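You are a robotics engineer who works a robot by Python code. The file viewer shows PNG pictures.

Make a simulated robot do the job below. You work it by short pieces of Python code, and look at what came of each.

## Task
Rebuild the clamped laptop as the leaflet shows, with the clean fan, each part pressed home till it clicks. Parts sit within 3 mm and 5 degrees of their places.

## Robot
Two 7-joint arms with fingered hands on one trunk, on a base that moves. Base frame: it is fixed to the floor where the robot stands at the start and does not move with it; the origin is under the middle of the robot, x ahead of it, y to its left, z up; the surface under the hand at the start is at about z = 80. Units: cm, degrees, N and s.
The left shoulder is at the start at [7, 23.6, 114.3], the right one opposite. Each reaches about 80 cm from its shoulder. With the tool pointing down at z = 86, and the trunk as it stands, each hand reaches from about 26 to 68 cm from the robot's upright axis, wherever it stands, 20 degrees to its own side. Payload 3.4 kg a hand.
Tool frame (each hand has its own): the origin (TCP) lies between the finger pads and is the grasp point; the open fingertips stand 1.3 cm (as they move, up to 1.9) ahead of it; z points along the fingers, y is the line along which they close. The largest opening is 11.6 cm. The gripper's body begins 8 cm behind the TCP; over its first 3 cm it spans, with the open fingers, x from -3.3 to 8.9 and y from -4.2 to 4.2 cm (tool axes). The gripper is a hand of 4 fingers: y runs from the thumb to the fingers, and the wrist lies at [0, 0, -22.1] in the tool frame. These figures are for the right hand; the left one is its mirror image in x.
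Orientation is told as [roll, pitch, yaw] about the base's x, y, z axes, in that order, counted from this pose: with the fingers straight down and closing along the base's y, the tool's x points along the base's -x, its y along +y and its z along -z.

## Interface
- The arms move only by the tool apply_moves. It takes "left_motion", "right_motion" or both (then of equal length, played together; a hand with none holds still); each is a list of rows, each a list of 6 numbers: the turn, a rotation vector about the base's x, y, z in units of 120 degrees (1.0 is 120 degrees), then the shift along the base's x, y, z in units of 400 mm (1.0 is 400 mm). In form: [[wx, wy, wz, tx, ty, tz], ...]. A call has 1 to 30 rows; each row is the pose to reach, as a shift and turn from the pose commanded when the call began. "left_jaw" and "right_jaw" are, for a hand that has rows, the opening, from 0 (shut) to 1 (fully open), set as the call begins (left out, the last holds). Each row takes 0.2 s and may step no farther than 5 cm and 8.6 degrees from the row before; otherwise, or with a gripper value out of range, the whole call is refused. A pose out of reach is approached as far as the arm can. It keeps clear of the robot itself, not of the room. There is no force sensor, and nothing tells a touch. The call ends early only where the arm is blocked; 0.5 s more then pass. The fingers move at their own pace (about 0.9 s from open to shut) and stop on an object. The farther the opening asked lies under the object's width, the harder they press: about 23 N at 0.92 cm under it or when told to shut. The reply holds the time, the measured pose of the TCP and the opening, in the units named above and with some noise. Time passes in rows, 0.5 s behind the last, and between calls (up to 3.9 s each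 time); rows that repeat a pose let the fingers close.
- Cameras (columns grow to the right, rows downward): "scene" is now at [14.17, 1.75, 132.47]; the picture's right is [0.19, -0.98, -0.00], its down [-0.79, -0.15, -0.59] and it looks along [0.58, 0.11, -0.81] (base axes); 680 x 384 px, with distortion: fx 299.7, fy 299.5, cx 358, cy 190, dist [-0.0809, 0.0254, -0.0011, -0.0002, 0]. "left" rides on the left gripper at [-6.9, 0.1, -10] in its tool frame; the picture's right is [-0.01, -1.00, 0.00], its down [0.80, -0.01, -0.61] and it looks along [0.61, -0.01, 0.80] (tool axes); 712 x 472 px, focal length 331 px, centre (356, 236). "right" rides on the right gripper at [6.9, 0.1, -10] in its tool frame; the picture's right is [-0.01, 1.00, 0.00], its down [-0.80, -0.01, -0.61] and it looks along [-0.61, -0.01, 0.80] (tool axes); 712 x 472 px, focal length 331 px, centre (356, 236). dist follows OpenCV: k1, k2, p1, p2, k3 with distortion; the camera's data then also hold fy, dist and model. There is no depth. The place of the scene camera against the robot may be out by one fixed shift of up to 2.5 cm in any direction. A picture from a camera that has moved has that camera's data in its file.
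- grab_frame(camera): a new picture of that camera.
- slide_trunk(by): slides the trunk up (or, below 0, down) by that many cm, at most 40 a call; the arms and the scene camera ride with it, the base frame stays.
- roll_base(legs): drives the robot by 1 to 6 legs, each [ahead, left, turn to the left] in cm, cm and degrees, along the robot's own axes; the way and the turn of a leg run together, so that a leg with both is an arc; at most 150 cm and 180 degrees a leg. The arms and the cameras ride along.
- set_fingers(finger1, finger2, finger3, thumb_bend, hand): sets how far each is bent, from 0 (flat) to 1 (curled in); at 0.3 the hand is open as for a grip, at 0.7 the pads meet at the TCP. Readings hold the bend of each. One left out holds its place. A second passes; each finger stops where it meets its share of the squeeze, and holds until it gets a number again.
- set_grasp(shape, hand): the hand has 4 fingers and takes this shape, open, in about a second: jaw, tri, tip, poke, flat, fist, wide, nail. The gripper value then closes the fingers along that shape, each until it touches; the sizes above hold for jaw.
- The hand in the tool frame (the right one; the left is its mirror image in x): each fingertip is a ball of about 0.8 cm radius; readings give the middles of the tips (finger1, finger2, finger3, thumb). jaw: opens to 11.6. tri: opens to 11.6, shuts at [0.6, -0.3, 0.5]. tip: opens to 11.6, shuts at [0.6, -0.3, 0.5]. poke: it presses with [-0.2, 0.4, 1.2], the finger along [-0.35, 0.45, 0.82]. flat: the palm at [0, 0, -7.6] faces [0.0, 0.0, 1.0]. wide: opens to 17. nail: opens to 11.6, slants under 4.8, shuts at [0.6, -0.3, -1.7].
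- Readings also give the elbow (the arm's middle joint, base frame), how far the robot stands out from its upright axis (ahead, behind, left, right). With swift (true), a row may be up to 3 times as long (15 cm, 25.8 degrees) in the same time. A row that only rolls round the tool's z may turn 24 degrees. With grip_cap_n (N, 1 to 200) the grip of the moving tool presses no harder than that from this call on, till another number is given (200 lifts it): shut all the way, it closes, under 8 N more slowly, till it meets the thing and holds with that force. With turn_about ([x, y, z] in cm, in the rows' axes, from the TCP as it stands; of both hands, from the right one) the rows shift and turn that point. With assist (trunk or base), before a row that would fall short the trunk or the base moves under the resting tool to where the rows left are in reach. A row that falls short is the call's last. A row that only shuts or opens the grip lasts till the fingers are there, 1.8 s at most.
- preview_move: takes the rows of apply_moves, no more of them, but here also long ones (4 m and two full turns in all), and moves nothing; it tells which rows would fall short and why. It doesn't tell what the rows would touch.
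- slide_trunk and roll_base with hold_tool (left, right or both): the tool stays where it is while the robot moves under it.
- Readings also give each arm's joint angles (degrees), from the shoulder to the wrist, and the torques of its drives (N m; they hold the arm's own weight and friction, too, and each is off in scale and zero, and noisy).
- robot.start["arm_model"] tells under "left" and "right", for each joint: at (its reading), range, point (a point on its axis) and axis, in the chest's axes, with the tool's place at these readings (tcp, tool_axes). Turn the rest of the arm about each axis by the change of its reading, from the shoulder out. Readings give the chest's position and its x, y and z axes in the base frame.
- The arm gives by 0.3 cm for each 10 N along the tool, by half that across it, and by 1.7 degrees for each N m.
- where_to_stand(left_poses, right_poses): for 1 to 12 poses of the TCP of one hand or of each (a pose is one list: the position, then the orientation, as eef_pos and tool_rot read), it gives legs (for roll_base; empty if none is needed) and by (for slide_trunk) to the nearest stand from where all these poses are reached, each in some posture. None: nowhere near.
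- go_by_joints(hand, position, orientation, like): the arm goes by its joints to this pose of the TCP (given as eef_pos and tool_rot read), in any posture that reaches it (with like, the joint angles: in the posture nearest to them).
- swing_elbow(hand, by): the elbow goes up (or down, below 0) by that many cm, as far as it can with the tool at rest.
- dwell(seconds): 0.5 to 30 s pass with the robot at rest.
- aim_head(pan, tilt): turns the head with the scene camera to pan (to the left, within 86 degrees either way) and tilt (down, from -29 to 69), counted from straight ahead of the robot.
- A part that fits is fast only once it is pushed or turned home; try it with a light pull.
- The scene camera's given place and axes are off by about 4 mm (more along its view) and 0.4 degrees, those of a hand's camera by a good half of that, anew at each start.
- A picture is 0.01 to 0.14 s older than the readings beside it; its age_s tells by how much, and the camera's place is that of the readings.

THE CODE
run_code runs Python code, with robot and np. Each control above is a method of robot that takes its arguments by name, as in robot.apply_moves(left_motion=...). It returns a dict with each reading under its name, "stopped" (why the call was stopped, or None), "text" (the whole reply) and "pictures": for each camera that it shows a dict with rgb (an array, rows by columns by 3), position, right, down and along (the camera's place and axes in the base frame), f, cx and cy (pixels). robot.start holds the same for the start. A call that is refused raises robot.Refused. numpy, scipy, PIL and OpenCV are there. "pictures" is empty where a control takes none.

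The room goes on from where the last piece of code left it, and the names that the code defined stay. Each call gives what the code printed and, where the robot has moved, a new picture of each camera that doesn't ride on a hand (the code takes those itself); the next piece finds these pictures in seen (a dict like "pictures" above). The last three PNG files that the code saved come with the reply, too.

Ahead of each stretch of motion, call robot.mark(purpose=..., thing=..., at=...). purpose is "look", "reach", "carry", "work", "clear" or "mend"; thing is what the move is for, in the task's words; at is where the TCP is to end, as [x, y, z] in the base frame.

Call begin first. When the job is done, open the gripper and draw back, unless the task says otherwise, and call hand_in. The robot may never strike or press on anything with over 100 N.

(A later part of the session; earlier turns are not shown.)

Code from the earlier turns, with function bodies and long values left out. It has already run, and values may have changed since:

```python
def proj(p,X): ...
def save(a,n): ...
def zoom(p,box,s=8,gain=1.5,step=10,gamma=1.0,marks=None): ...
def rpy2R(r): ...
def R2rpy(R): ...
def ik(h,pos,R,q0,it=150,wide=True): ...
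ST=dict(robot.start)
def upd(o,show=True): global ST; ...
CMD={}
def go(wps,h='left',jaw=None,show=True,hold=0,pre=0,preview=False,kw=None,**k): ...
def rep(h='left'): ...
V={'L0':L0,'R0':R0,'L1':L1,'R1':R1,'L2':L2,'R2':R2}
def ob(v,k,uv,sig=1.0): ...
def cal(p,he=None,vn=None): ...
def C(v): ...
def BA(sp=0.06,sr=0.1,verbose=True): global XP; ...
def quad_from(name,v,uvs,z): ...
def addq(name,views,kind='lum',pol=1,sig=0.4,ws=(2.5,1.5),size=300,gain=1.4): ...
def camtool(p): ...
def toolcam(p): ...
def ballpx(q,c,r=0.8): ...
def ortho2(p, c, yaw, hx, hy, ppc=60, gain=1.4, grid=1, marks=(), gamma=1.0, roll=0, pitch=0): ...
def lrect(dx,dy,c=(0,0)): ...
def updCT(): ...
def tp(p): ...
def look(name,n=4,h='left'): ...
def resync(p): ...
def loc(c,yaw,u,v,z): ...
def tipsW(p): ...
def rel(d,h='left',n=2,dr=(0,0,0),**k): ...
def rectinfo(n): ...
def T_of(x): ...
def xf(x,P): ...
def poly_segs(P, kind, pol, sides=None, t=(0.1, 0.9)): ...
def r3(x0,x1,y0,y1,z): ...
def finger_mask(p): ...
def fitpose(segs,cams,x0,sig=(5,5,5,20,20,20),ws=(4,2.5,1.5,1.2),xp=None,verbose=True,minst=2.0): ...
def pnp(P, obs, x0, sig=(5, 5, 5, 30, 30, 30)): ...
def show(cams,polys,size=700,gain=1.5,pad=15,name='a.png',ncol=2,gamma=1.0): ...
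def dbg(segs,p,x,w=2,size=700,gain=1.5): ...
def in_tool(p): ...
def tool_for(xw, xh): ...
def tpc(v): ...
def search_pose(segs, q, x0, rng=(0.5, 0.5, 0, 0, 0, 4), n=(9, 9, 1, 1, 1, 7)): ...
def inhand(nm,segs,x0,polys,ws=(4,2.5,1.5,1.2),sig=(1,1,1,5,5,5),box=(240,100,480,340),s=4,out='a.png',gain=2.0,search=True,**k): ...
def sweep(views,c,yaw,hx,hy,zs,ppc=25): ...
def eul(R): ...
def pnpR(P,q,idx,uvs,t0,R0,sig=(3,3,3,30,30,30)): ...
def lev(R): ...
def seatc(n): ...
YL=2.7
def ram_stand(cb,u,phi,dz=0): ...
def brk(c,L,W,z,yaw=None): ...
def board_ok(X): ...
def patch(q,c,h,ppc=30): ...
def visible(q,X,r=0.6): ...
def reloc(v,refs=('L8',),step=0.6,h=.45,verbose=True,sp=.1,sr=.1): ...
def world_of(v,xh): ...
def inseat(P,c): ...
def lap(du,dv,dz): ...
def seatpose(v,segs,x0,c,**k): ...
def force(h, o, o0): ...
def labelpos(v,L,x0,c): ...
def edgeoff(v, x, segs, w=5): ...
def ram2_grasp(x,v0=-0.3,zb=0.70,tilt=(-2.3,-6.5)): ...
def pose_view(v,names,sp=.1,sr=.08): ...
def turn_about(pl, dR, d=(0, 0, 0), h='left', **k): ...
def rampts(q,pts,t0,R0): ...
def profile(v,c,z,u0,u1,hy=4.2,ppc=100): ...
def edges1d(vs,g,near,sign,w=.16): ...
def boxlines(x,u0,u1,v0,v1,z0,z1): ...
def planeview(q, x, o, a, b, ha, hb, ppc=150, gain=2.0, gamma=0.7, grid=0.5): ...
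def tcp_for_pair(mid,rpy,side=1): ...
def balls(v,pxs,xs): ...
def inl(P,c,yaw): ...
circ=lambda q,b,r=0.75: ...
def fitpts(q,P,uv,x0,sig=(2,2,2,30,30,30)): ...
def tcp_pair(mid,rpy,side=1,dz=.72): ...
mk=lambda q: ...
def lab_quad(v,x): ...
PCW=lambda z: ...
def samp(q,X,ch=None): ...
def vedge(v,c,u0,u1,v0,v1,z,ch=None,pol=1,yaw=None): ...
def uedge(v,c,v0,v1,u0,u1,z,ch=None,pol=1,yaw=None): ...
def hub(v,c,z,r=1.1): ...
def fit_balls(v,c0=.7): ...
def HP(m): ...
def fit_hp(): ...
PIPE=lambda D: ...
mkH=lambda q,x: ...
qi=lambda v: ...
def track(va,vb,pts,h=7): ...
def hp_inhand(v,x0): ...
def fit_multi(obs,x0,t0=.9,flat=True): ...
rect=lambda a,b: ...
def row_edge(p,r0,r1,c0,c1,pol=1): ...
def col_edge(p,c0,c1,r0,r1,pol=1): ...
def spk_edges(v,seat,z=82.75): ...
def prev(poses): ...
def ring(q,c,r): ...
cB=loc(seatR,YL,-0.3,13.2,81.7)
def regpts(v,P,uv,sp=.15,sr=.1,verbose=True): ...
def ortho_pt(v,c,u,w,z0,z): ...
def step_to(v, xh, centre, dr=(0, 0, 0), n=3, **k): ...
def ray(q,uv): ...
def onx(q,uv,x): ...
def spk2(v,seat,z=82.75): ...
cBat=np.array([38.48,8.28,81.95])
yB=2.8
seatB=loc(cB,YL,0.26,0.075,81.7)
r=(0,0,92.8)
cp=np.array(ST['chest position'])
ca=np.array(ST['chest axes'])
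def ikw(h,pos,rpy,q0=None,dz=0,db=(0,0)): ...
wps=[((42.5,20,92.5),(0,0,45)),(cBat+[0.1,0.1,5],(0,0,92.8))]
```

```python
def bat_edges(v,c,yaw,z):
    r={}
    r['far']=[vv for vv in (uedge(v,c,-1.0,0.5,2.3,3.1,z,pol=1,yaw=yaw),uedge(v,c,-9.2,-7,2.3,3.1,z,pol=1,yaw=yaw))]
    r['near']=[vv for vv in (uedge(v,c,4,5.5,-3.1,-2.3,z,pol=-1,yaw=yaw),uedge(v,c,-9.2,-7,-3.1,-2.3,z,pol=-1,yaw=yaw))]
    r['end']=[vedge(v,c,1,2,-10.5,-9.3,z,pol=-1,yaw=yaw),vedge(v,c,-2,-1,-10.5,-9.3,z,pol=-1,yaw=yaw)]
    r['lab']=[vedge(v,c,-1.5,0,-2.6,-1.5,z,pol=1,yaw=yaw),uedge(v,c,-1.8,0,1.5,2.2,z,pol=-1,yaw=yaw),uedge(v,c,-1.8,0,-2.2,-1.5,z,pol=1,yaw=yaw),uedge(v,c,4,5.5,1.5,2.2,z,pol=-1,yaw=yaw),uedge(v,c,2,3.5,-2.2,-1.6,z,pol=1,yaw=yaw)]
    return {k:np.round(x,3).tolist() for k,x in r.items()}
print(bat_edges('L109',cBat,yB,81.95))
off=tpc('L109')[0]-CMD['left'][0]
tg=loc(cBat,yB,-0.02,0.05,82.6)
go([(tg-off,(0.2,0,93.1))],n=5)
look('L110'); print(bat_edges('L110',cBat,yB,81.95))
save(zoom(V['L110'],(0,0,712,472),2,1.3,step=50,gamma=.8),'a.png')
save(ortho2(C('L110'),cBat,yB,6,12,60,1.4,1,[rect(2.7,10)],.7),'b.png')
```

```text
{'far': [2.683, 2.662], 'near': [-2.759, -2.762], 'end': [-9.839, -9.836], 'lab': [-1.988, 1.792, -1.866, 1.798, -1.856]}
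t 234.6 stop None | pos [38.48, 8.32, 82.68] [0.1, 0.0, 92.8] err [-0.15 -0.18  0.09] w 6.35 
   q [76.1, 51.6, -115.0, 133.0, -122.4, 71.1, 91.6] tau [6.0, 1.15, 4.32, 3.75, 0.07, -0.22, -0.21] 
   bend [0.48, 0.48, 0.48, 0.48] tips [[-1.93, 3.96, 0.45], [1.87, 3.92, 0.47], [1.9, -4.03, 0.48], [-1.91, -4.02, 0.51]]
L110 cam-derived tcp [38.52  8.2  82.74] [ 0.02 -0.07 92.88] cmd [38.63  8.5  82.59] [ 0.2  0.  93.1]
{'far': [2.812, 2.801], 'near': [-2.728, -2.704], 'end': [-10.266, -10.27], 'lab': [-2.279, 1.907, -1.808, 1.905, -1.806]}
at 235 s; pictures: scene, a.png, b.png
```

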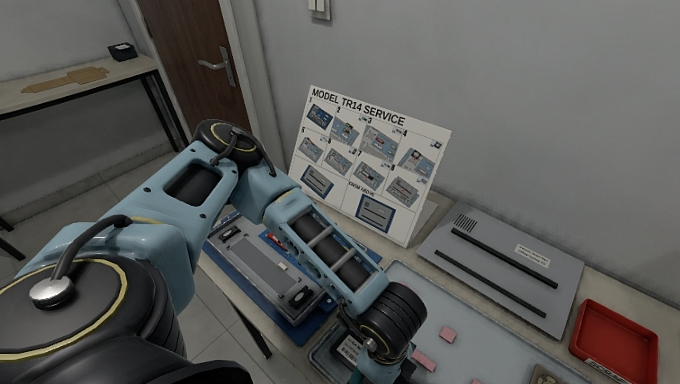

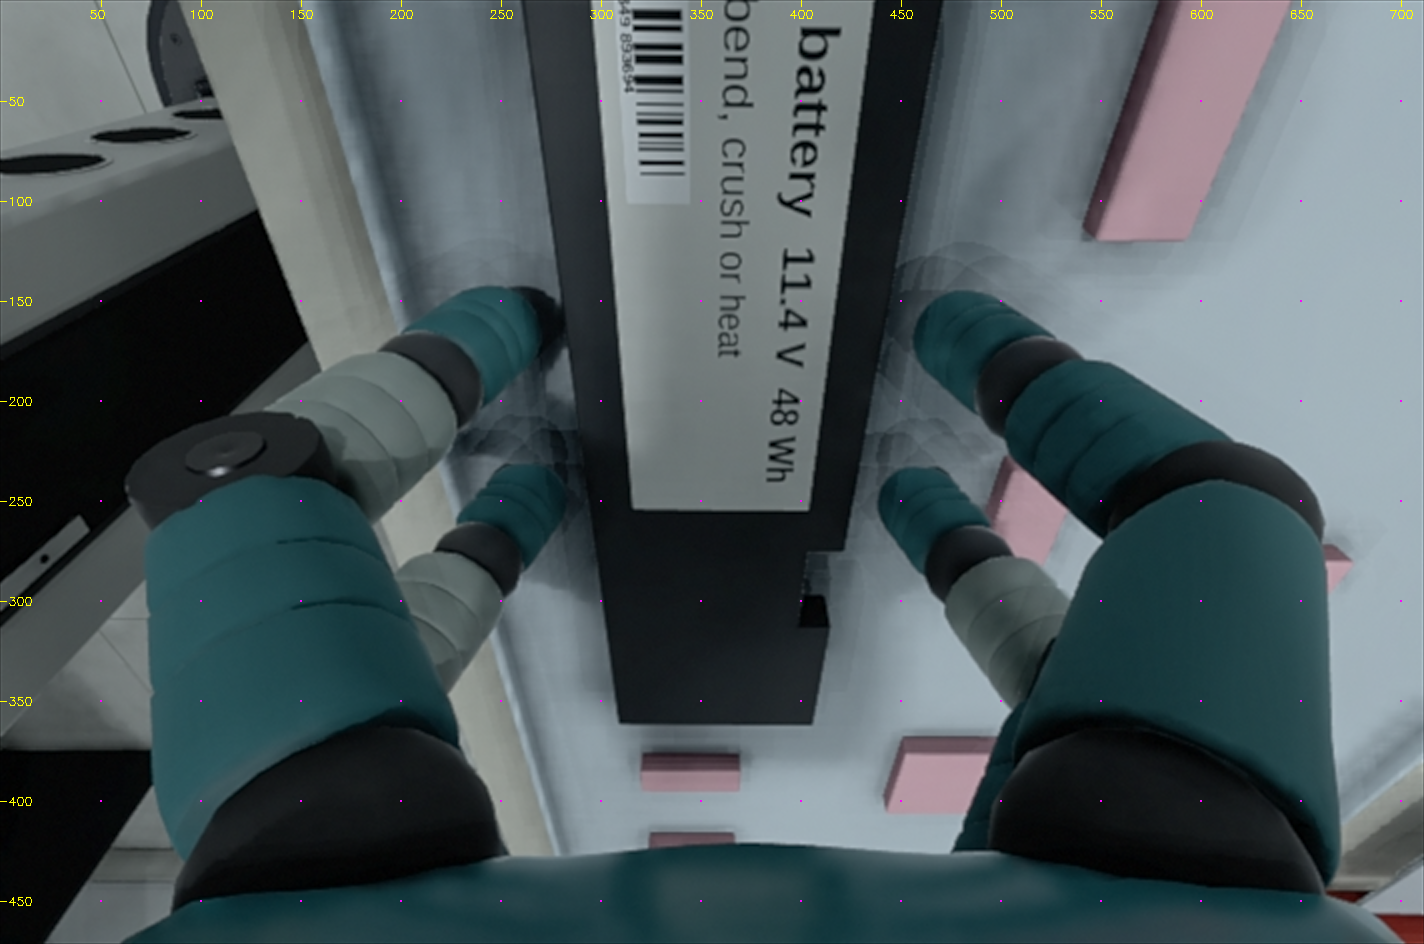

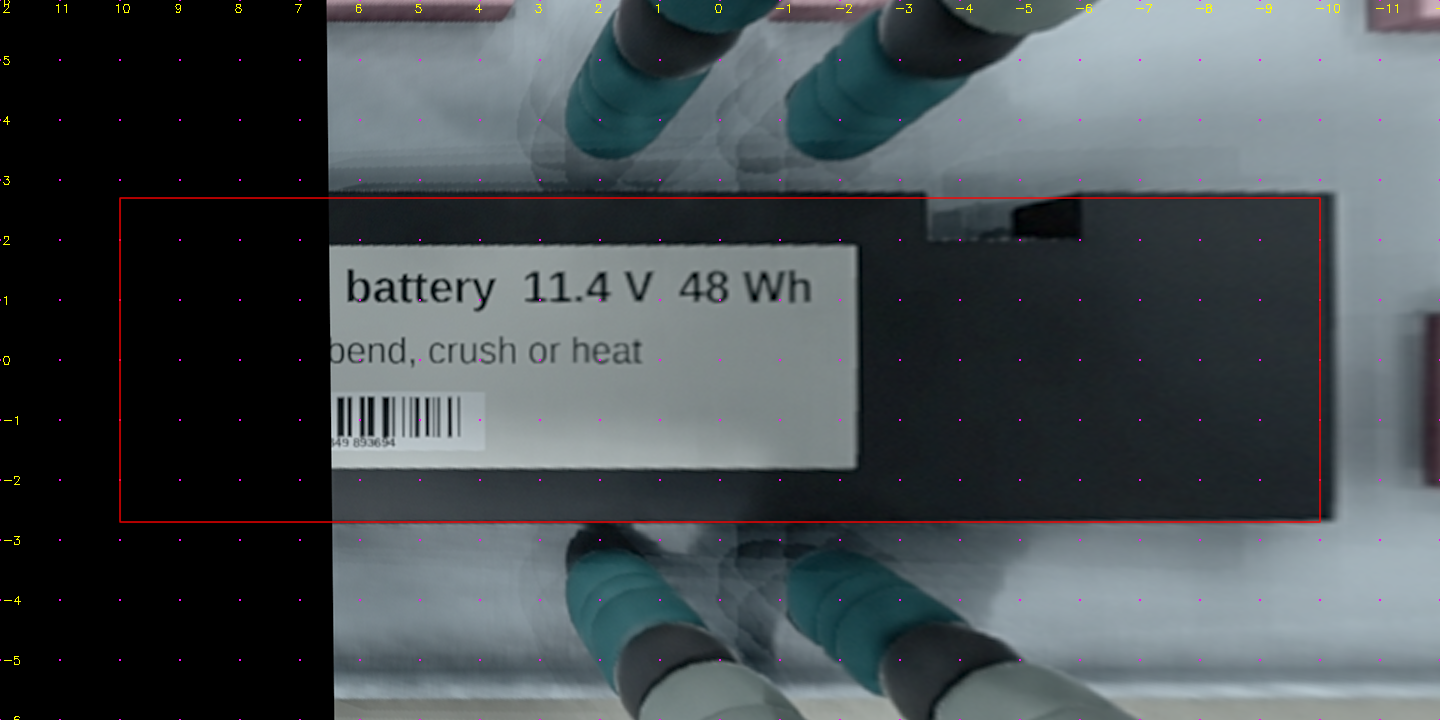

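```python
rel([0,0,-0.25],n=1,show=False)
p0,R0=CMD['left']
go([(p0,R2rpy(R0))],n=1,hold=3,ease=False,jaw=0,kw=dict(grip_cap_n=25))
look('L111'); print(bat_edges('L111',cBat,yB,81.95))
save(zoom(V['L111'],(180,100,540,400),4,1.5,step=20,gamma=.7),'a.png')
```

```text
t 236.8 stop None | pos [38.43, 8.25, 82.4] [0.1, 0.1, 92.8] err [-0.2  -0.25  0.06] w 4.89 
   q [75.8, 51.5, -115.2, 132.6, -122.7, 70.8, 91.5] tau [6.41, 1.37, 5.0, 4.11, 0.17, -0.11, -0.25] 
   bend [0.53, 0.53, 0.54, 0.52] tips [[-1.94, 3.32, 0.43], [1.89, 3.38, 0.52], [1.89, -3.2, 0.42], [-1.87, -3.17, 0.43]]
L111 cam-derived tcp [38.52  8.27 82.34] [ 0.05  0.11 92.82] cmd [38.63  8.5  82.34] [ 0.2  0.  93.1]
{'far': [2.762, 2.76], 'near': [-2.724, -2.696], 'end': [-10.092, -10.091], 'lab': [-2.156, 1.866, -1.814, 1.858, -1.814]}
at 237 s; pictures: scene, a.png
```

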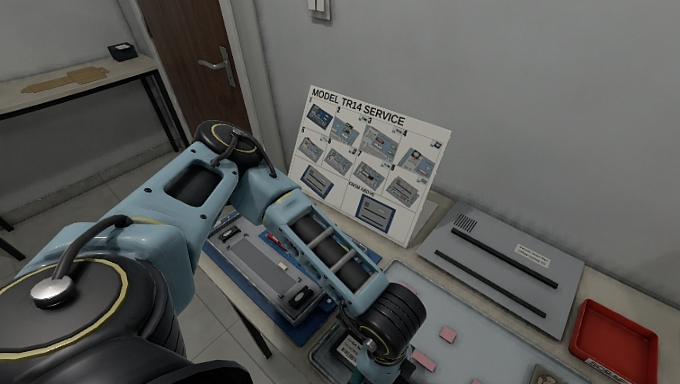

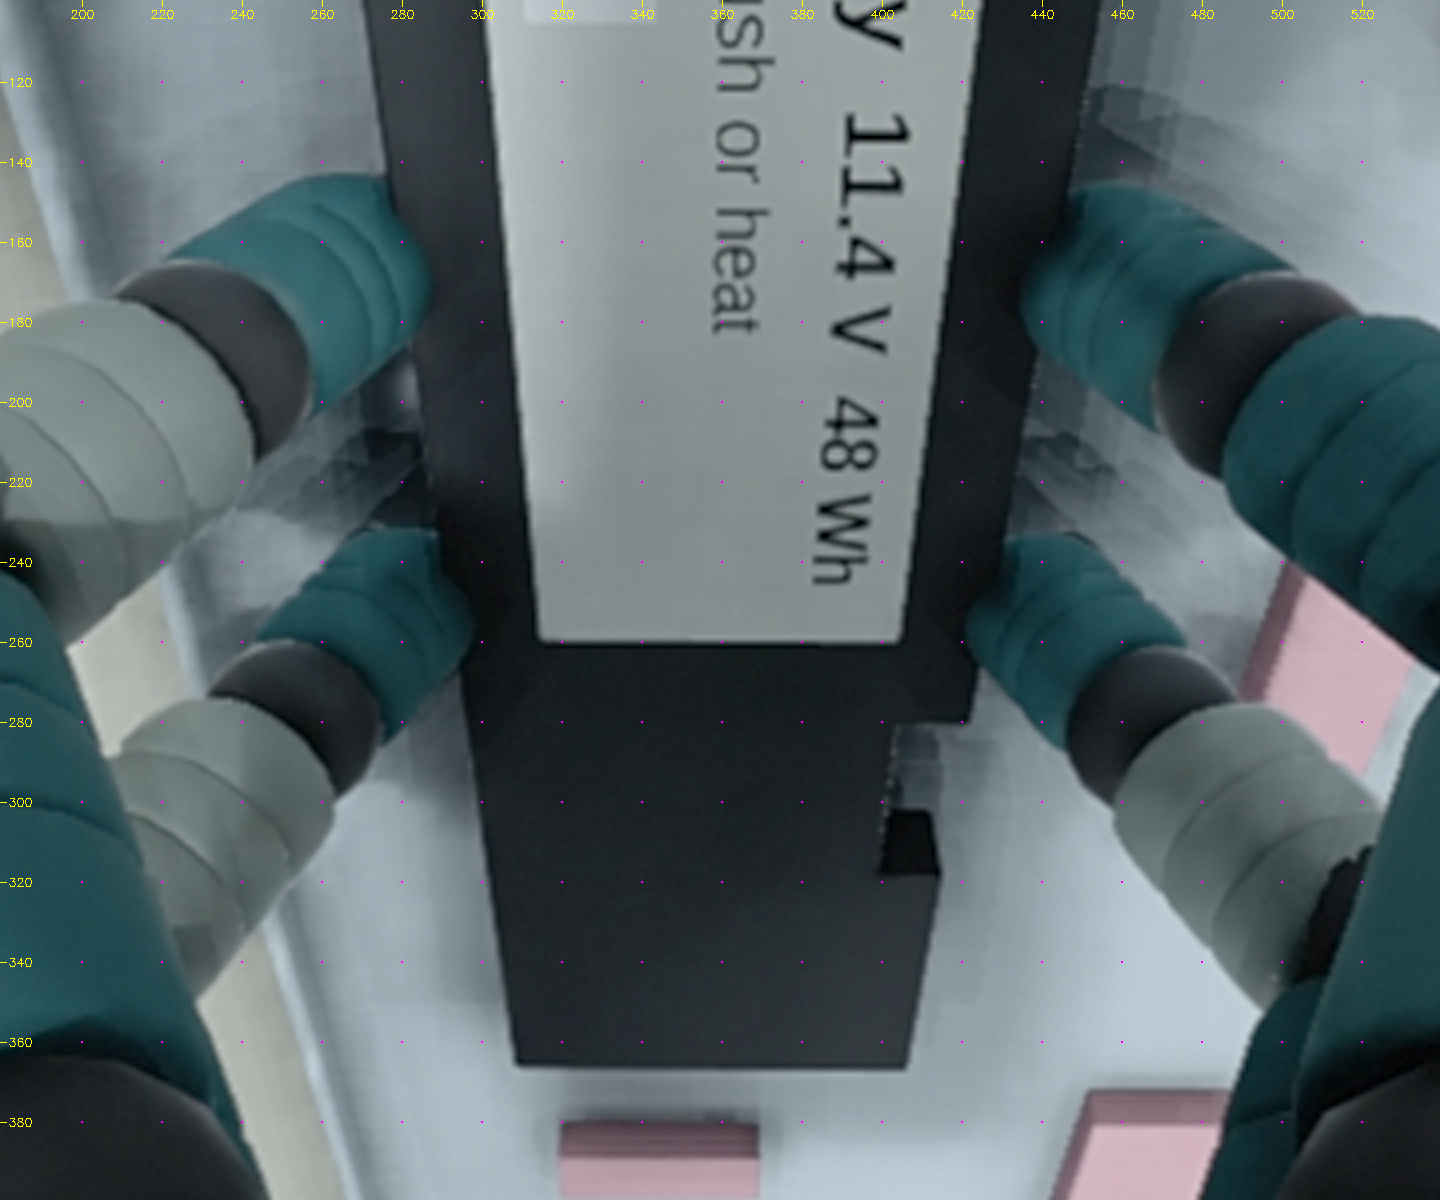

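```python
robot.mark(purpose='carry',thing='battery',at=[float(seatB[0]),float(seatB[1]),83.35])
p0,R0=CMD['left']
go([(p0+[0,0,3.2],R2rpy(R0))],n=5)
look('L112')
def inhand_edges(v,z=-0.35):
    V['T']=V[v]; q=in_tool(V[v]); 
    def e(kind,a0,a1,b0,b1,pol):
        bs=np.linspace(b0,b1,81); A=np.linspace(a0,a1,15)
        # battery axes in the level tool frame: u = -y, v = +x
        X=np.array([[[a,-b,z] if kind=='u' else [b,-a,z] for a in A] for b in bs])
        s=samp(q,X,None).mean(1); g=np.gradient(s)*pol; i=g.argmax(); k=slice(max(i-8,0),i+9); w=np.clip(g[k]-.3*g[i],0,None); return round(float((bs[k]*w).sum()/w.sum()),3)
    return dict(far=[e('u',4,5.5,2.3,3.1,1),e('u',-9.2,-7,2.3,3.1,1)],near=[e('u',4,5.5,-3.1,-2.3,-1),e('u',-9.2,-7,-3.1,-2.3,-1)],end=[e('v',1,2,-10.7,-9.3,-1),e('v',-2,-1,-10.7,-9.3,-1)],lab=[e('v',-1.5,0,-2.6,-1.5,1),e('u',-1.8,0,1.5,2.2,-1),e('u',-1.8,0,-2.2,-1.5,1),e('u',4,5.5,1.5,2.2,-1),e('u',2,3.5,-2.2,-1.6,1)])
print(inhand_edges('L111')); print(inhand_edges('L112'))
save(zoom(V['L112'],(180,0,540,400),3,1.5,step=20,gamma=.7),'a.png')
```

```text
t 238.2 stop None | pos [38.51, 8.23, 85.69] [0.1, 0.0, 92.8] err [-0.12 -0.27  0.15] w 4.89 
   q [79.0, 53.6, -112.2, 136.7, -118.0, 74.3, 91.1] tau [6.97, 1.52, 5.46, 4.21, 0.19, -0.05, -0.25] 
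   bend [0.53, 0.53, 0.54, 0.52] tips [[-1.94, 3.32, 0.43], [1.89, 3.38, 0.52], [1.89, -3.2, 0.42], [-1.87, -3.17, 0.43]]
L112 cam-derived tcp [38.44  8.4  85.59] [-0.11  0.13 92.78] cmd [38.63  8.5  85.54] [ 0.2  0.  93.1]
{'far': [2.707, 2.702], 'near': [-2.755, -2.727], 'end': [-9.988, -9.982], 'lab': [-2.106, 1.818, -1.849, 1.813, -1.848]}
{'far': [2.715, 2.696], 'near': [-2.756, -2.716], 'end': [-9.913, -9.909], 'lab': [-2.1, 1.817, -1.847, 1.814, -1.85]}
at 238 s; pictures: scene, a.png
```

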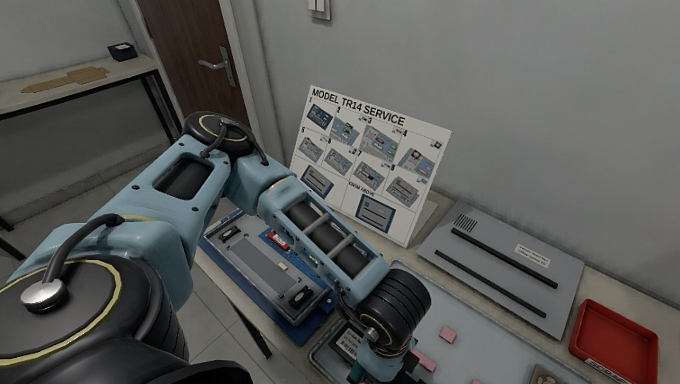

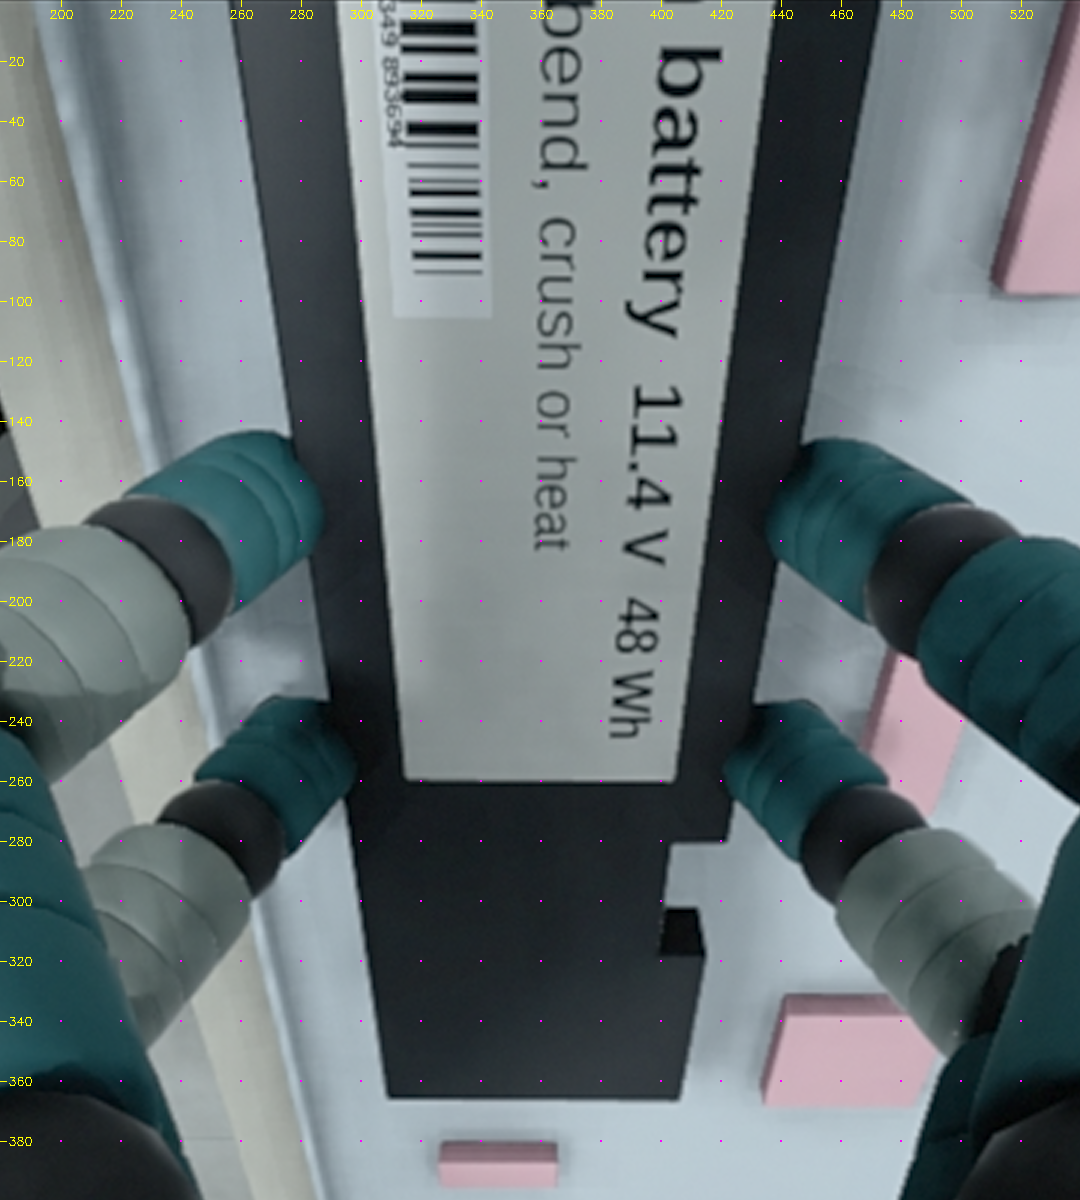

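```python
def corner_row(su,sv,views,z):
    c=loc(seatB,YL,su*2.7,sv*10,z); mk=[np.array([[0,0],[0,-sv*1],[-su*1,-sv*1],[-su*1,0]]),np.array([[su*.245,sv*.245],[su*.245,-sv*1],[-su*1,-sv*1],[-su*1,sv*.245]])]
    return np.hstack([ortho2(C(v),c,YL,1.1,1.1,160,1.5,.5,mk,.7) for v in views])
z=82.2
save(np.vstack([corner_row(-1,1,('L69','L72','L90','L95'),z),corner_row(1,1,('L69','L70','L95','L93'),z),corner_row(-1,-1,('L8','L41','L107','L108'),z),corner_row(1,-1,('L8','L41','L107','L108'),z)]),'a.png')
```

```text
at 238 s; pictures: a.png
```

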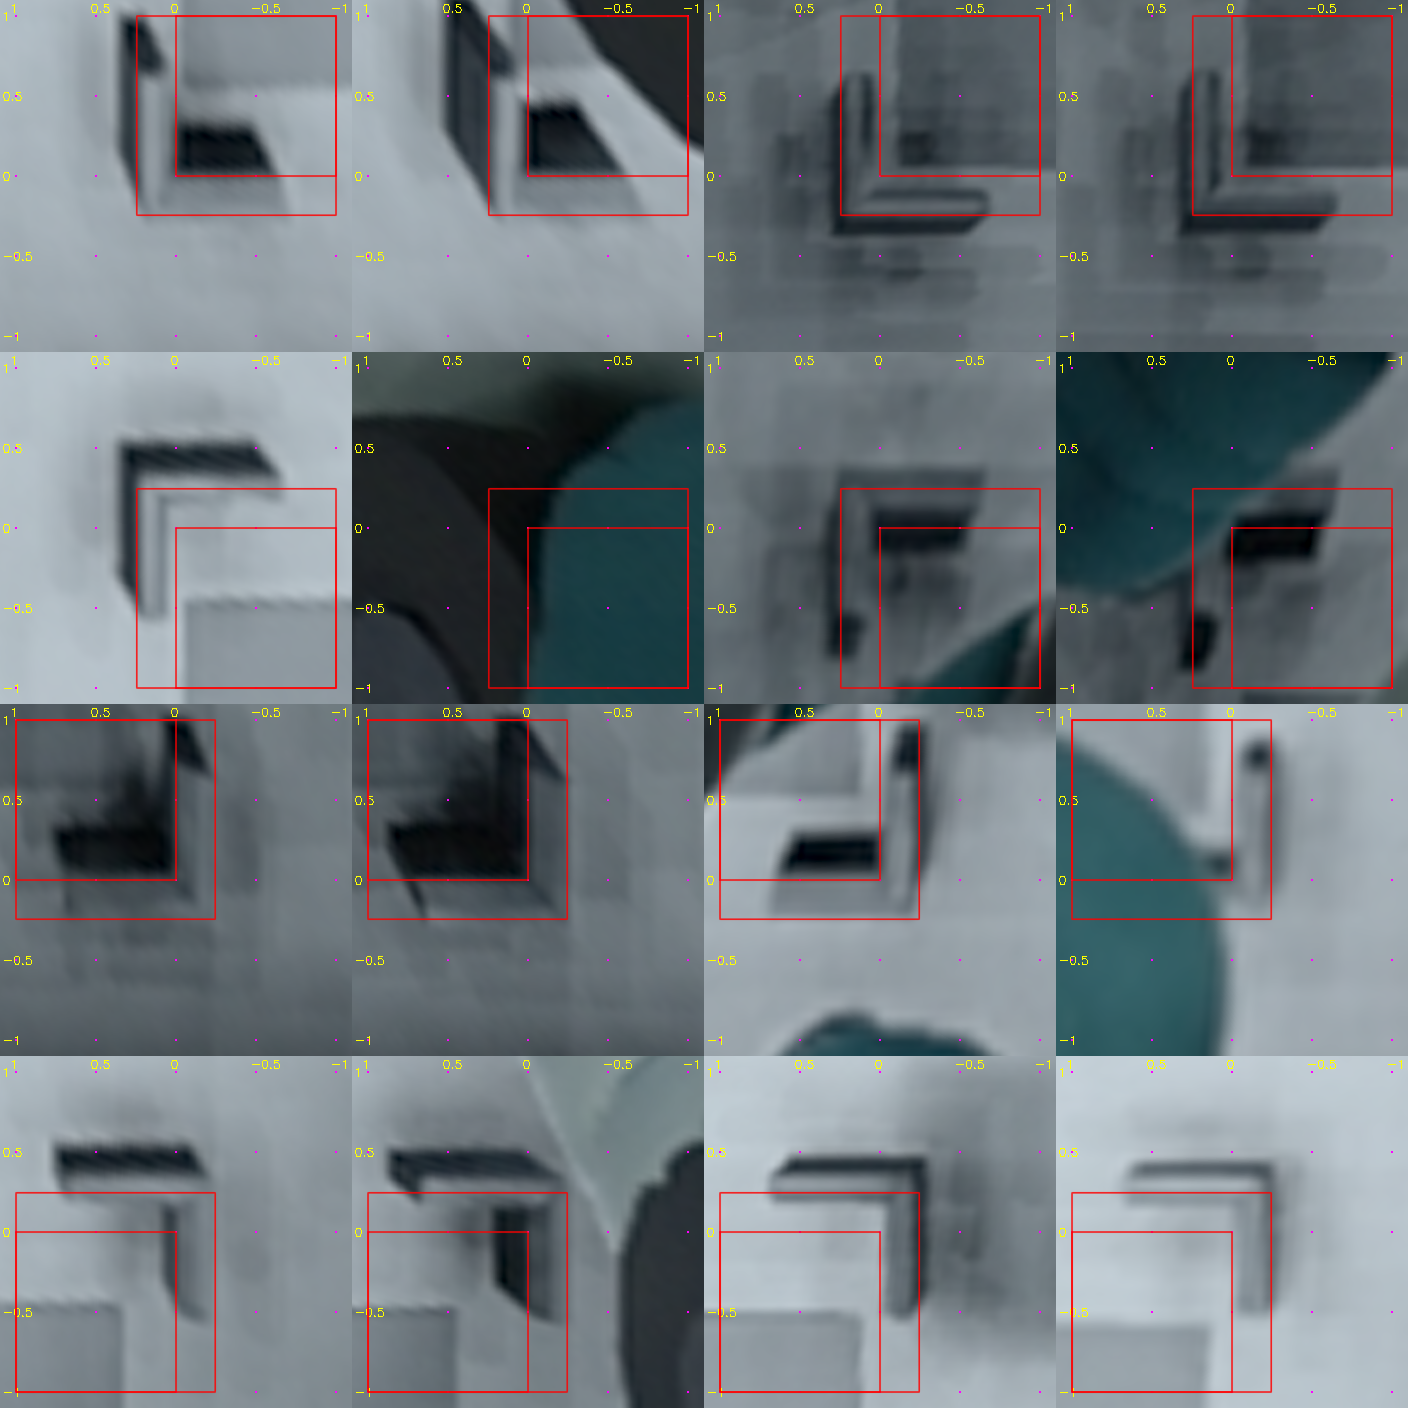

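```python
seatB2=loc(seatB,YL,0.055,0.005,81.7)
for v in ('L108','L107','L102'):
    z=81.95
    print(v,'lab L',[round(vedge(v,cBat,a,a+.5,8.5,9.5,z,pol=-1,yaw=yB),3) for a in (-1.6,-.9,1.0)],'lab R',round(vedge(v,cBat,-1.5,0,-2.7,-1.5,z,pol=1,yaw=yB),3),
      'lab far',[round(uedge(v,cBat,a,a+1.5,1.5,2.2,z,pol=-1,yaw=yB),3) for a in (7,3,-1.8)],'lab near',[round(uedge(v,cBat,a,a+1.5,-2.3,-1.62,z,pol=1,yaw=yB),3) for a in (7,3,-1.8)],
      'near',[round(uedge(v,cBat,a,a+1.5,-3.1,-2.3,z,pol=-1,yaw=yB),3) for a in (6,3,-1.8)],'far',[round(uedge(v,cBat,a,a+1.5,2.4,2.95,z,pol=-1,yaw=yB),3) for a in (7,3,-1.8)],'left',round(vedge(v,cBat,-1,2,9.6,10.4,z,pol=-1,yaw=yB),3))
save(np.vstack([ortho2(C(v),loc(cBat,yB,0,4,81.95),yB,3.6,7.5,95,2,1,[],.6) for v in ('L108','L107')]),'a.png')
```

```text
L108 lab L [np.float64(9.077), np.float64(9.072), np.float64(9.067)] lab R -2.004 lab far [np.float64(1.826), np.float64(1.841), np.float64(1.823)] lab near [np.float64(-1.822), np.float64(-1.828), np.float64(-1.823)] near [np.float64(-2.683), np.float64(-2.673), np.float64(-2.676)] far [np.float64(2.684), np.float64(2.687), np.float64(2.681)] left 10.012
L107 lab L [np.float64(9.038), np.float64(9.043), np.float64(9.033)] lab R nan lab far [np.float64(1.794), np.float64(1.821), np.float64(1.858)] lab near [np.float64(-1.841), np.float64(-1.86), np.float64(-1.824)] near [np.float64(-2.686), np.float64(-2.712), np.float64(-2.683)] far [np.float64(2.666), np.float64(2.689), np.float64(2.725)] left 9.99
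L102 lab L [np.float64(8.944), np.float64(8.94), np.float64(8.93)] lab R -2.641 lab far [np.float64(1.75), np.float64(1.774), np.float64(1.803)] lab near [np.float64(-1.919), np.float64(-1.898), np.float64(-1.862)] near [np.float64(-2.746), np.float64(-2.758), np.float64(-2.721)] far [np.float64(2.649), np.float64(2.672), np.float64(2.7)] left 9.897
at 238 s; pictures: a.png
```

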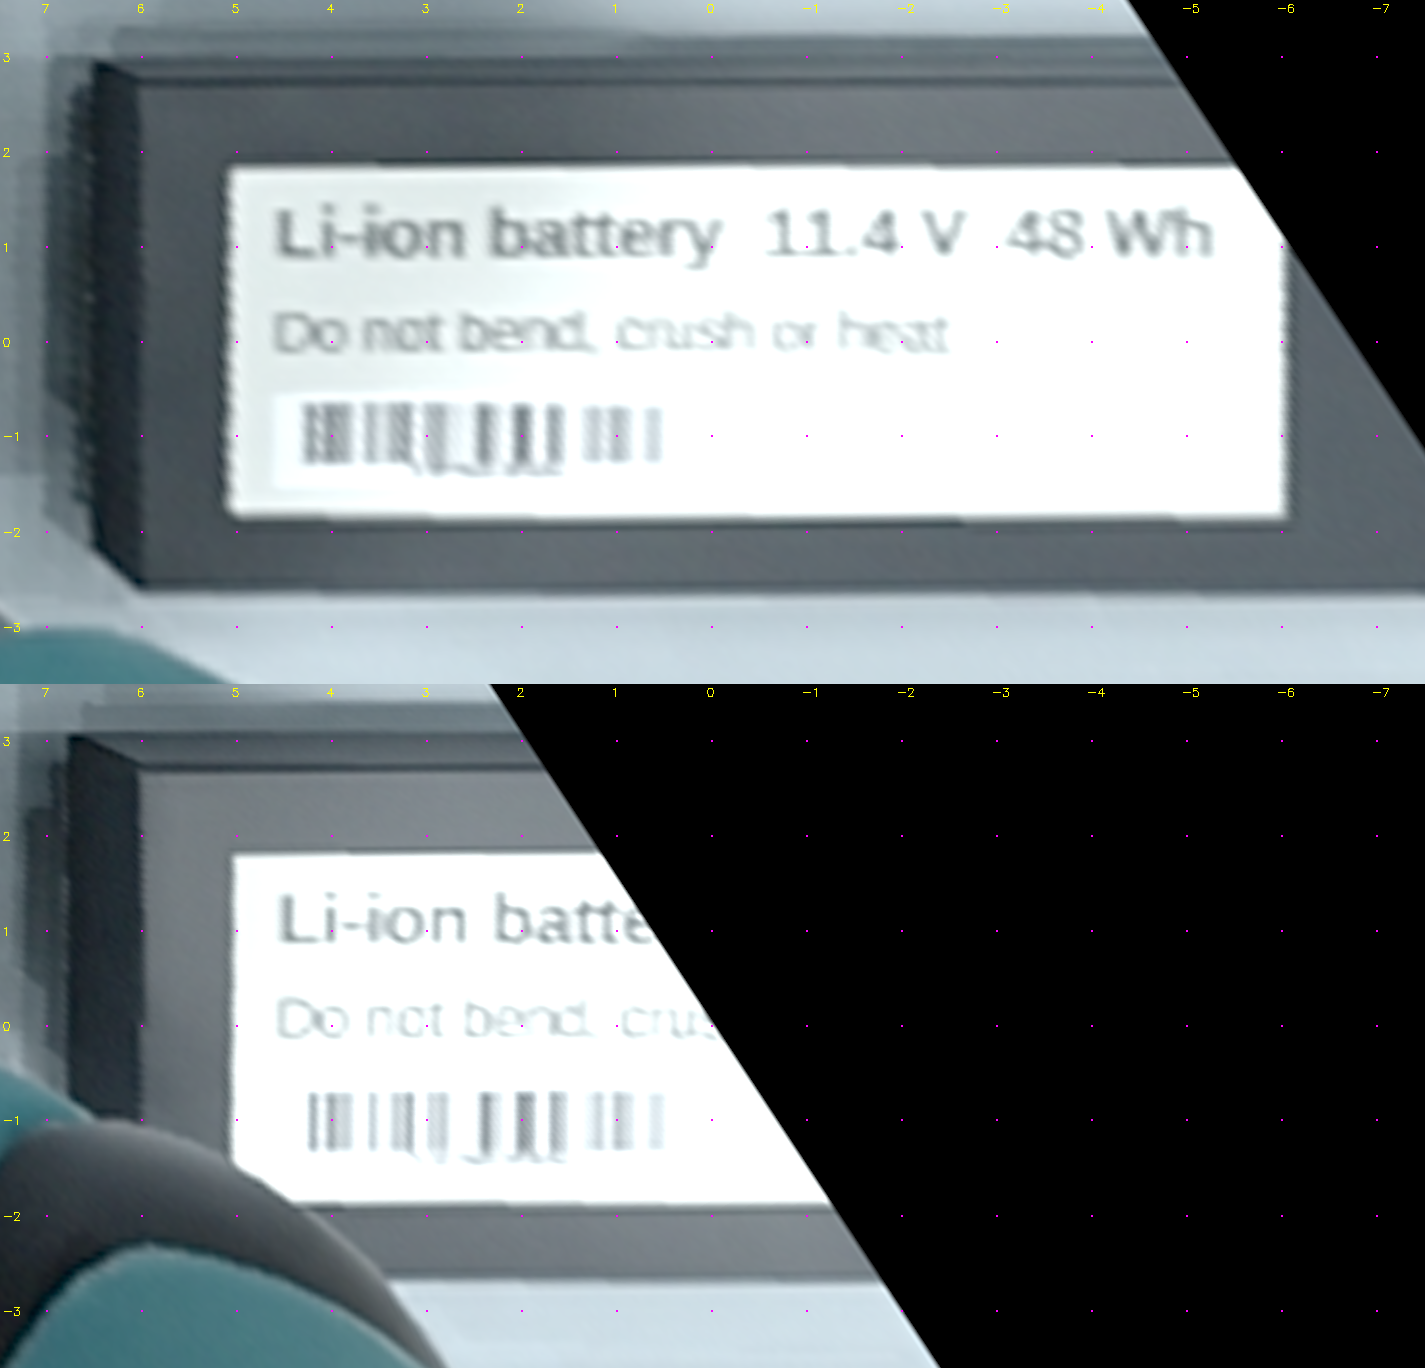

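```python
xhBat=np.array([-0.055,0.018,-0.40,0.26,0,-90.])
tt,rr=tool_for([seatB2[0],seatB2[1],84.6,0,0,YL],xhBat); print(tt.round(2),rr.round(2))
wps=[((40,16,87.6),(0.1,0.1,93)),((40,32,87.6),(0.1,0.2,93)),((38.5,42,86.3),(0.1,0.25,93)),(tt+[0.1,0.1,0],(0.1,0.25,93.0))]
go(wps,vmax=3.6)
look('L113'); reloc('L113',refs=('L21','L64','L69','L41','L8','L90','L107'))
w=world_of('L113',xhBat); print(w.round(2), inl(w[:3],seatB2,YL).round(2)); print(inhand_edges('L113'))
save(zoom(V['L113'],(0,0,712,472),2,1.3,step=50,gamma=.8),'a.png')
```

```text
[38.12 43.55 85.  ] [ 0.    0.26 92.7 ]
t 241.0 stop None | pos [37.99, 43.62, 84.99] [0.1, 0.5, 92.7] err [-0.23 -0.03 -0.01] w 4.88 
   q [85.4, 108.6, -113.4, 112.0, -99.1, 63.8, 7.7] tau [0.51, 1.29, 6.39, 2.44, 0.09, -0.23, -0.2] 
   bend [0.53, 0.53, 0.54, 0.52] tips [[-1.94, 3.32, 0.43], [1.89, 3.38, 0.52], [1.89, -3.2, 0.42], [-1.87, -3.17, 0.43]]
L113 cam-derived tcp [38.01 43.61 84.99] [ 0.2   0.48 92.75] cmd [38.22 43.65 85.  ] [ 0.1   0.25 93.  ]
reloc L113 147 [ 0.022  0.031  0.081 -0.036 -0.026  0.018] sd [0.013 0.015 0.016 0.047 0.042 0.033] med px 0.12
[38.02 43.58 84.68 -0.26  0.18  2.77] [[-0.08  0.09 84.68]]
{'far': [2.726, 2.706], 'near': [-2.749, -2.705], 'end': [-10.685, -9.923], 'lab': [-2.097, 1.826, -1.836, 1.82, -1.837]}
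at 241 s; pictures: scene, a.png
```

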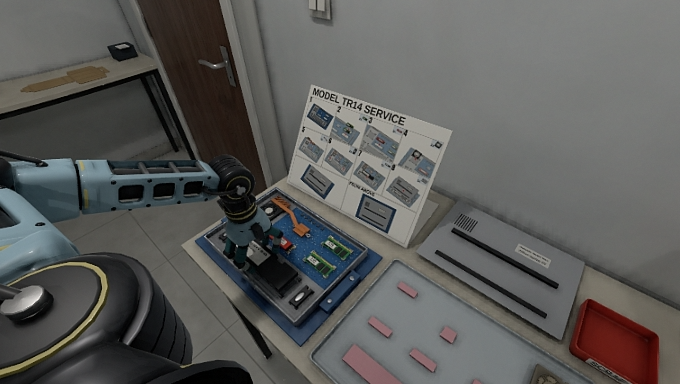

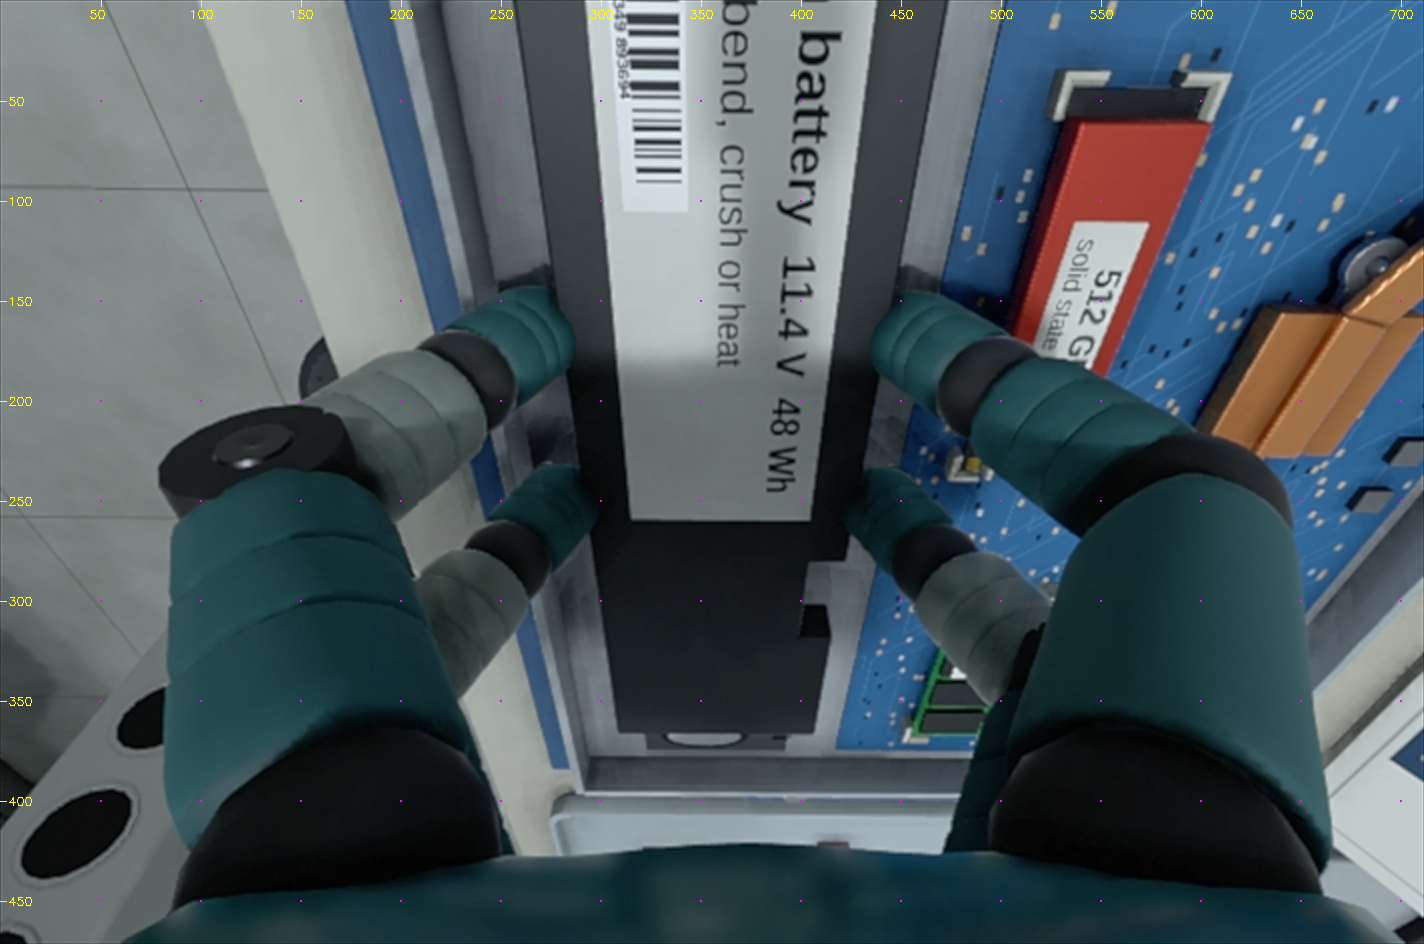

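```python
xhBat=np.array([-0.05,0.008,-0.40,0.26,0,-90.])
step_to('L113',xhBat,np.r_[seatB2[:2],83.55],dr=(-0.15,-0.2,-0.05))
look('L114'); reloc('L114',refs=('L21','L64','L69','L41','L8','L90','L107','L113'))
w=world_of('L114',xhBat); print(w.round(2), inl(w[:3],seatB2,YL).round(2)); print(inhand_edges('L114'))
q=C('L114'); key=np.array([loc(seatB2,YL,u,v,82.33) for u,v in ((2.95,-3.4),(2.95,-5.65),(2.0,-5.65),(2.0,-3.4))])
save(zoom(V['L114'],(200,130,520,400),4,1.6,step=20,gamma=.7,marks=[proj(q,key)]),'a.png')
```

```text
shift [ 0.07 -0.09 -1.13]
t 242.2 stop None | pos [38.19, 43.49, 83.89] [-0.1, 0.2, 92.7] err [-0.1  -0.07  0.02] w 4.88 
   q [84.4, 106.9, -114.9, 111.1, -100.0, 61.1, 8.9] tau [0.6, 2.0, 6.46, 2.03, 0.1, -0.22, -0.22] 
   bend [0.53, 0.53, 0.54, 0.52] tips [[-1.94, 3.32, 0.43], [1.89, 3.38, 0.52], [1.89, -3.2, 0.42], [-1.87, -3.17, 0.43]]
L114 cam-derived tcp [38.1  43.35 83.88] [-0.06  0.24 92.67] cmd [38.29 43.56 83.87] [-0.05  0.05 92.95]
reloc L114 181 [ 0.135  0.103 -0.056 -0.004  0.004  0.048] sd [0.01  0.011 0.013 0.039 0.032 0.027] med px 0.1
[38.24 43.4  83.42  0.01 -0.06  2.72] [[ 0.13 -0.1  83.42]]
{'far': [2.725, 2.706], 'near': [-2.75, -2.716], 'end': [-9.886, -9.806], 'lab': [-2.098, 1.825, -1.837, 1.819, -1.838]}
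at 242 s; pictures: scene, a.png
```

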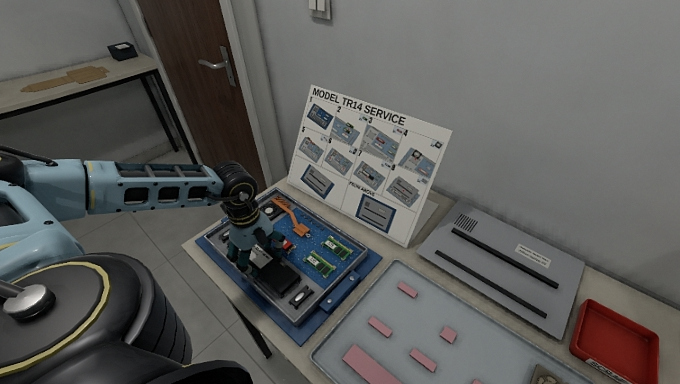

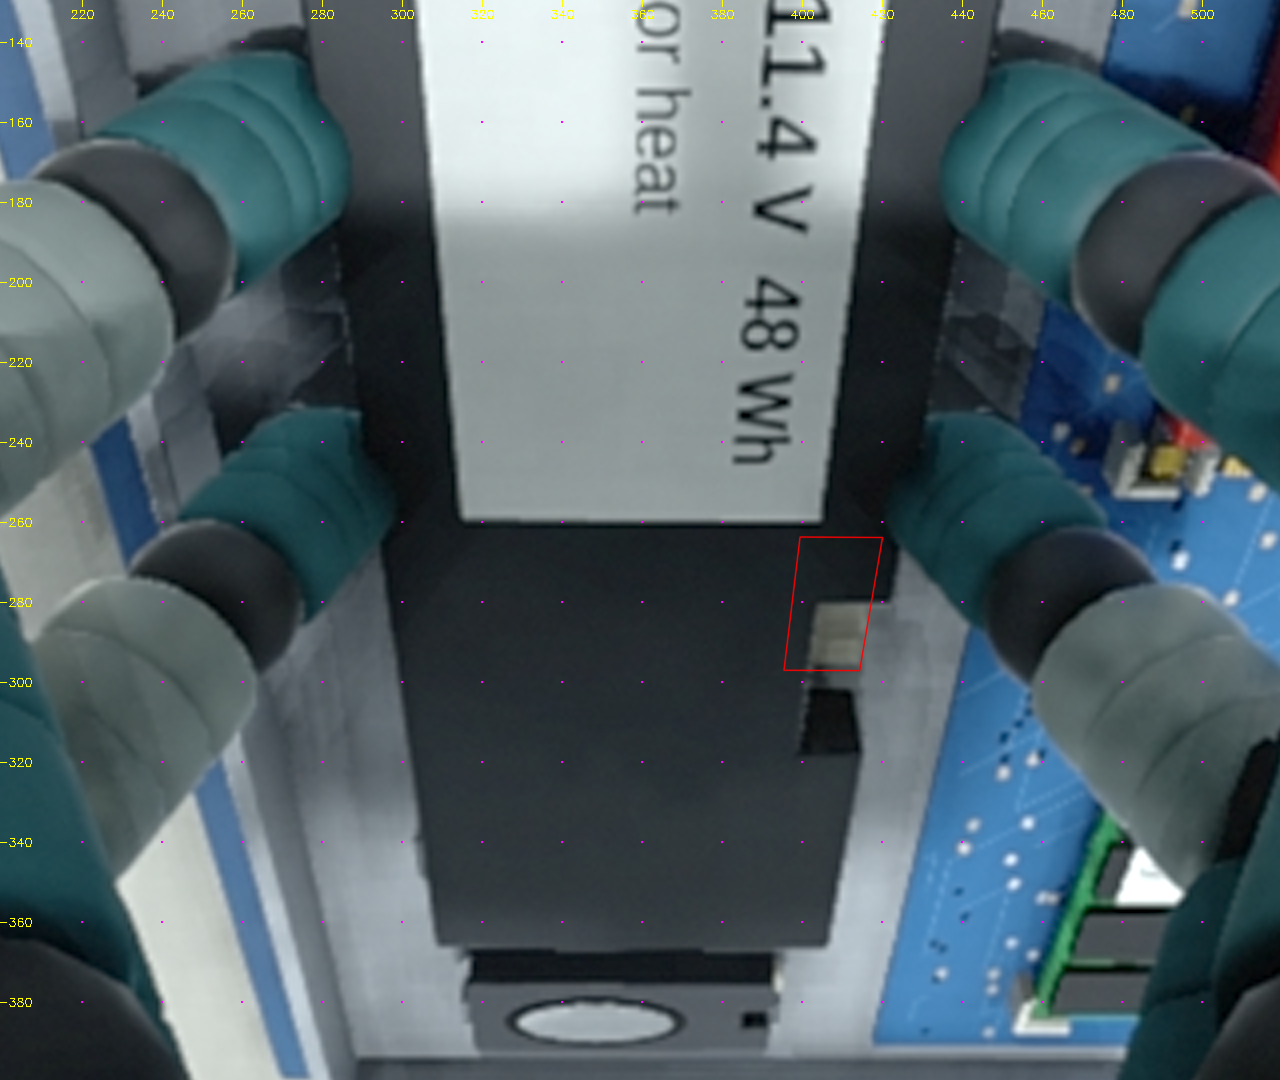

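```python
o0=dict(ST)
rel(lap(-0.11,0.09,0.0),n=1,show=False)
look('L115'); reloc('L115',refs=('L21','L64','L69','L41','L8','L90','L107','L113'))
w=world_of('L115',xhBat); e=inl(w[:3],seatB2,YL)[0]; print(w.round(2), e.round(2))
if max(abs(e[0]),abs(e[1]))<0.09:
    rel(lap(-e[0]*.5,-e[1]*.5,82.97-e[2]),n=3)
    look('L116'); reloc('L116',refs=('L21','L64','L69','L41','L8','L90','L107','L113'))
    w=world_of('L116',xhBat); print(w.round(2), inl(w[:3],seatB2,YL).round(2),force('left',ST,o0)); print(inhand_edges('L116'))
    save(zoom(V['L116'],(200,130,520,400),4,1.6,step=20,gamma=.7),'a.png')
```

```text
L115 cam-derived tcp [38.08 43.36 83.87] [-0.11  0.2  92.65] cmd [38.18 43.65 83.87] [-0.05  0.05 92.95]
reloc L115 180 [ 0.134  0.1   -0.052 -0.006 -0.009  0.044] sd [0.01  0.011 0.013 0.039 0.032 0.027] med px 0.1
[38.22 43.4  83.42  0.05 -0.12  2.7 ] [ 0.11 -0.1  83.42]
at 242 s; pictures: scene
```

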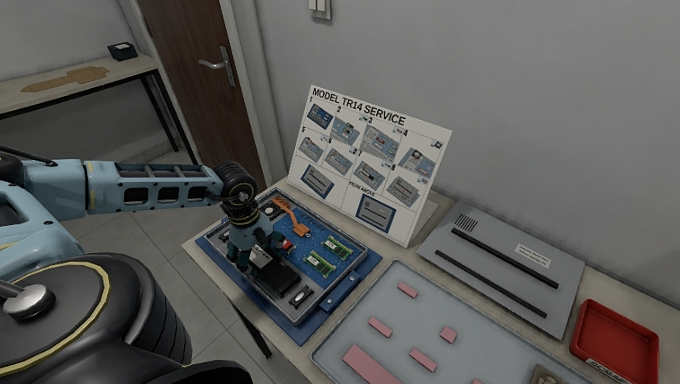

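```python
rel(lap(-0.07,0.07,-0.1),n=1,show=True)
look('L115'); reloc('L115',refs=('L21','L64','L69','L41','L8','L90','L107','L113'))
w=world_of('L115',xhBat); e=inl(w[:3],seatB2,YL)[0]; print(w.round(2), e.round(2))
if max(abs(e[0]),abs(e[1]))<0.09:
    rel(lap(-e[0]*.5,-e[1]*.5,82.97-e[2]),n=3)
    look('L116'); reloc('L116',refs=('L21','L64','L69','L41','L8','L90','L107','L113'))
    w=world_of('L116',xhBat); print(w.round(2), inl(w[:3],seatB2,YL).round(2),force('left',ST,o0)); print(inhand_edges('L116'))
    save(zoom(V['L116'],(200,130,520,400),4,1.6,step=20,gamma=.7),'a.png')
```

```text
t 243.0 stop None | pos [38.02, 43.65, 83.71] [-0.1, 0.2, 92.7] err [-0.08 -0.07 -0.06] w 4.88 
   q [84.3, 107.0, -115.1, 110.8, -99.9, 60.7, 8.6] tau [0.73, 0.95, 6.21, 1.64, 0.09, -0.24, -0.27] 
   bend [0.53, 0.53, 0.54, 0.52] tips [[-1.94, 3.32, 0.43], [1.89, 3.38, 0.52], [1.89, -3.2, 0.42], [-1.87, -3.17, 0.43]]
L115 cam-derived tcp [38.06 43.72 83.75] [-0.16  0.25 92.7 ] cmd [38.1  43.72 83.77] [-0.05  0.05 92.95]
reloc L115 161 [ 0.032 -0.086 -0.067  0.03   0.062  0.02 ] sd [0.01  0.012 0.014 0.04  0.033 0.029] med px 0.08
[38.07 43.59 83.27  0.05 -0.1   2.72] [-0.02  0.09 83.27]
at 243 s; pictures: scene
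```

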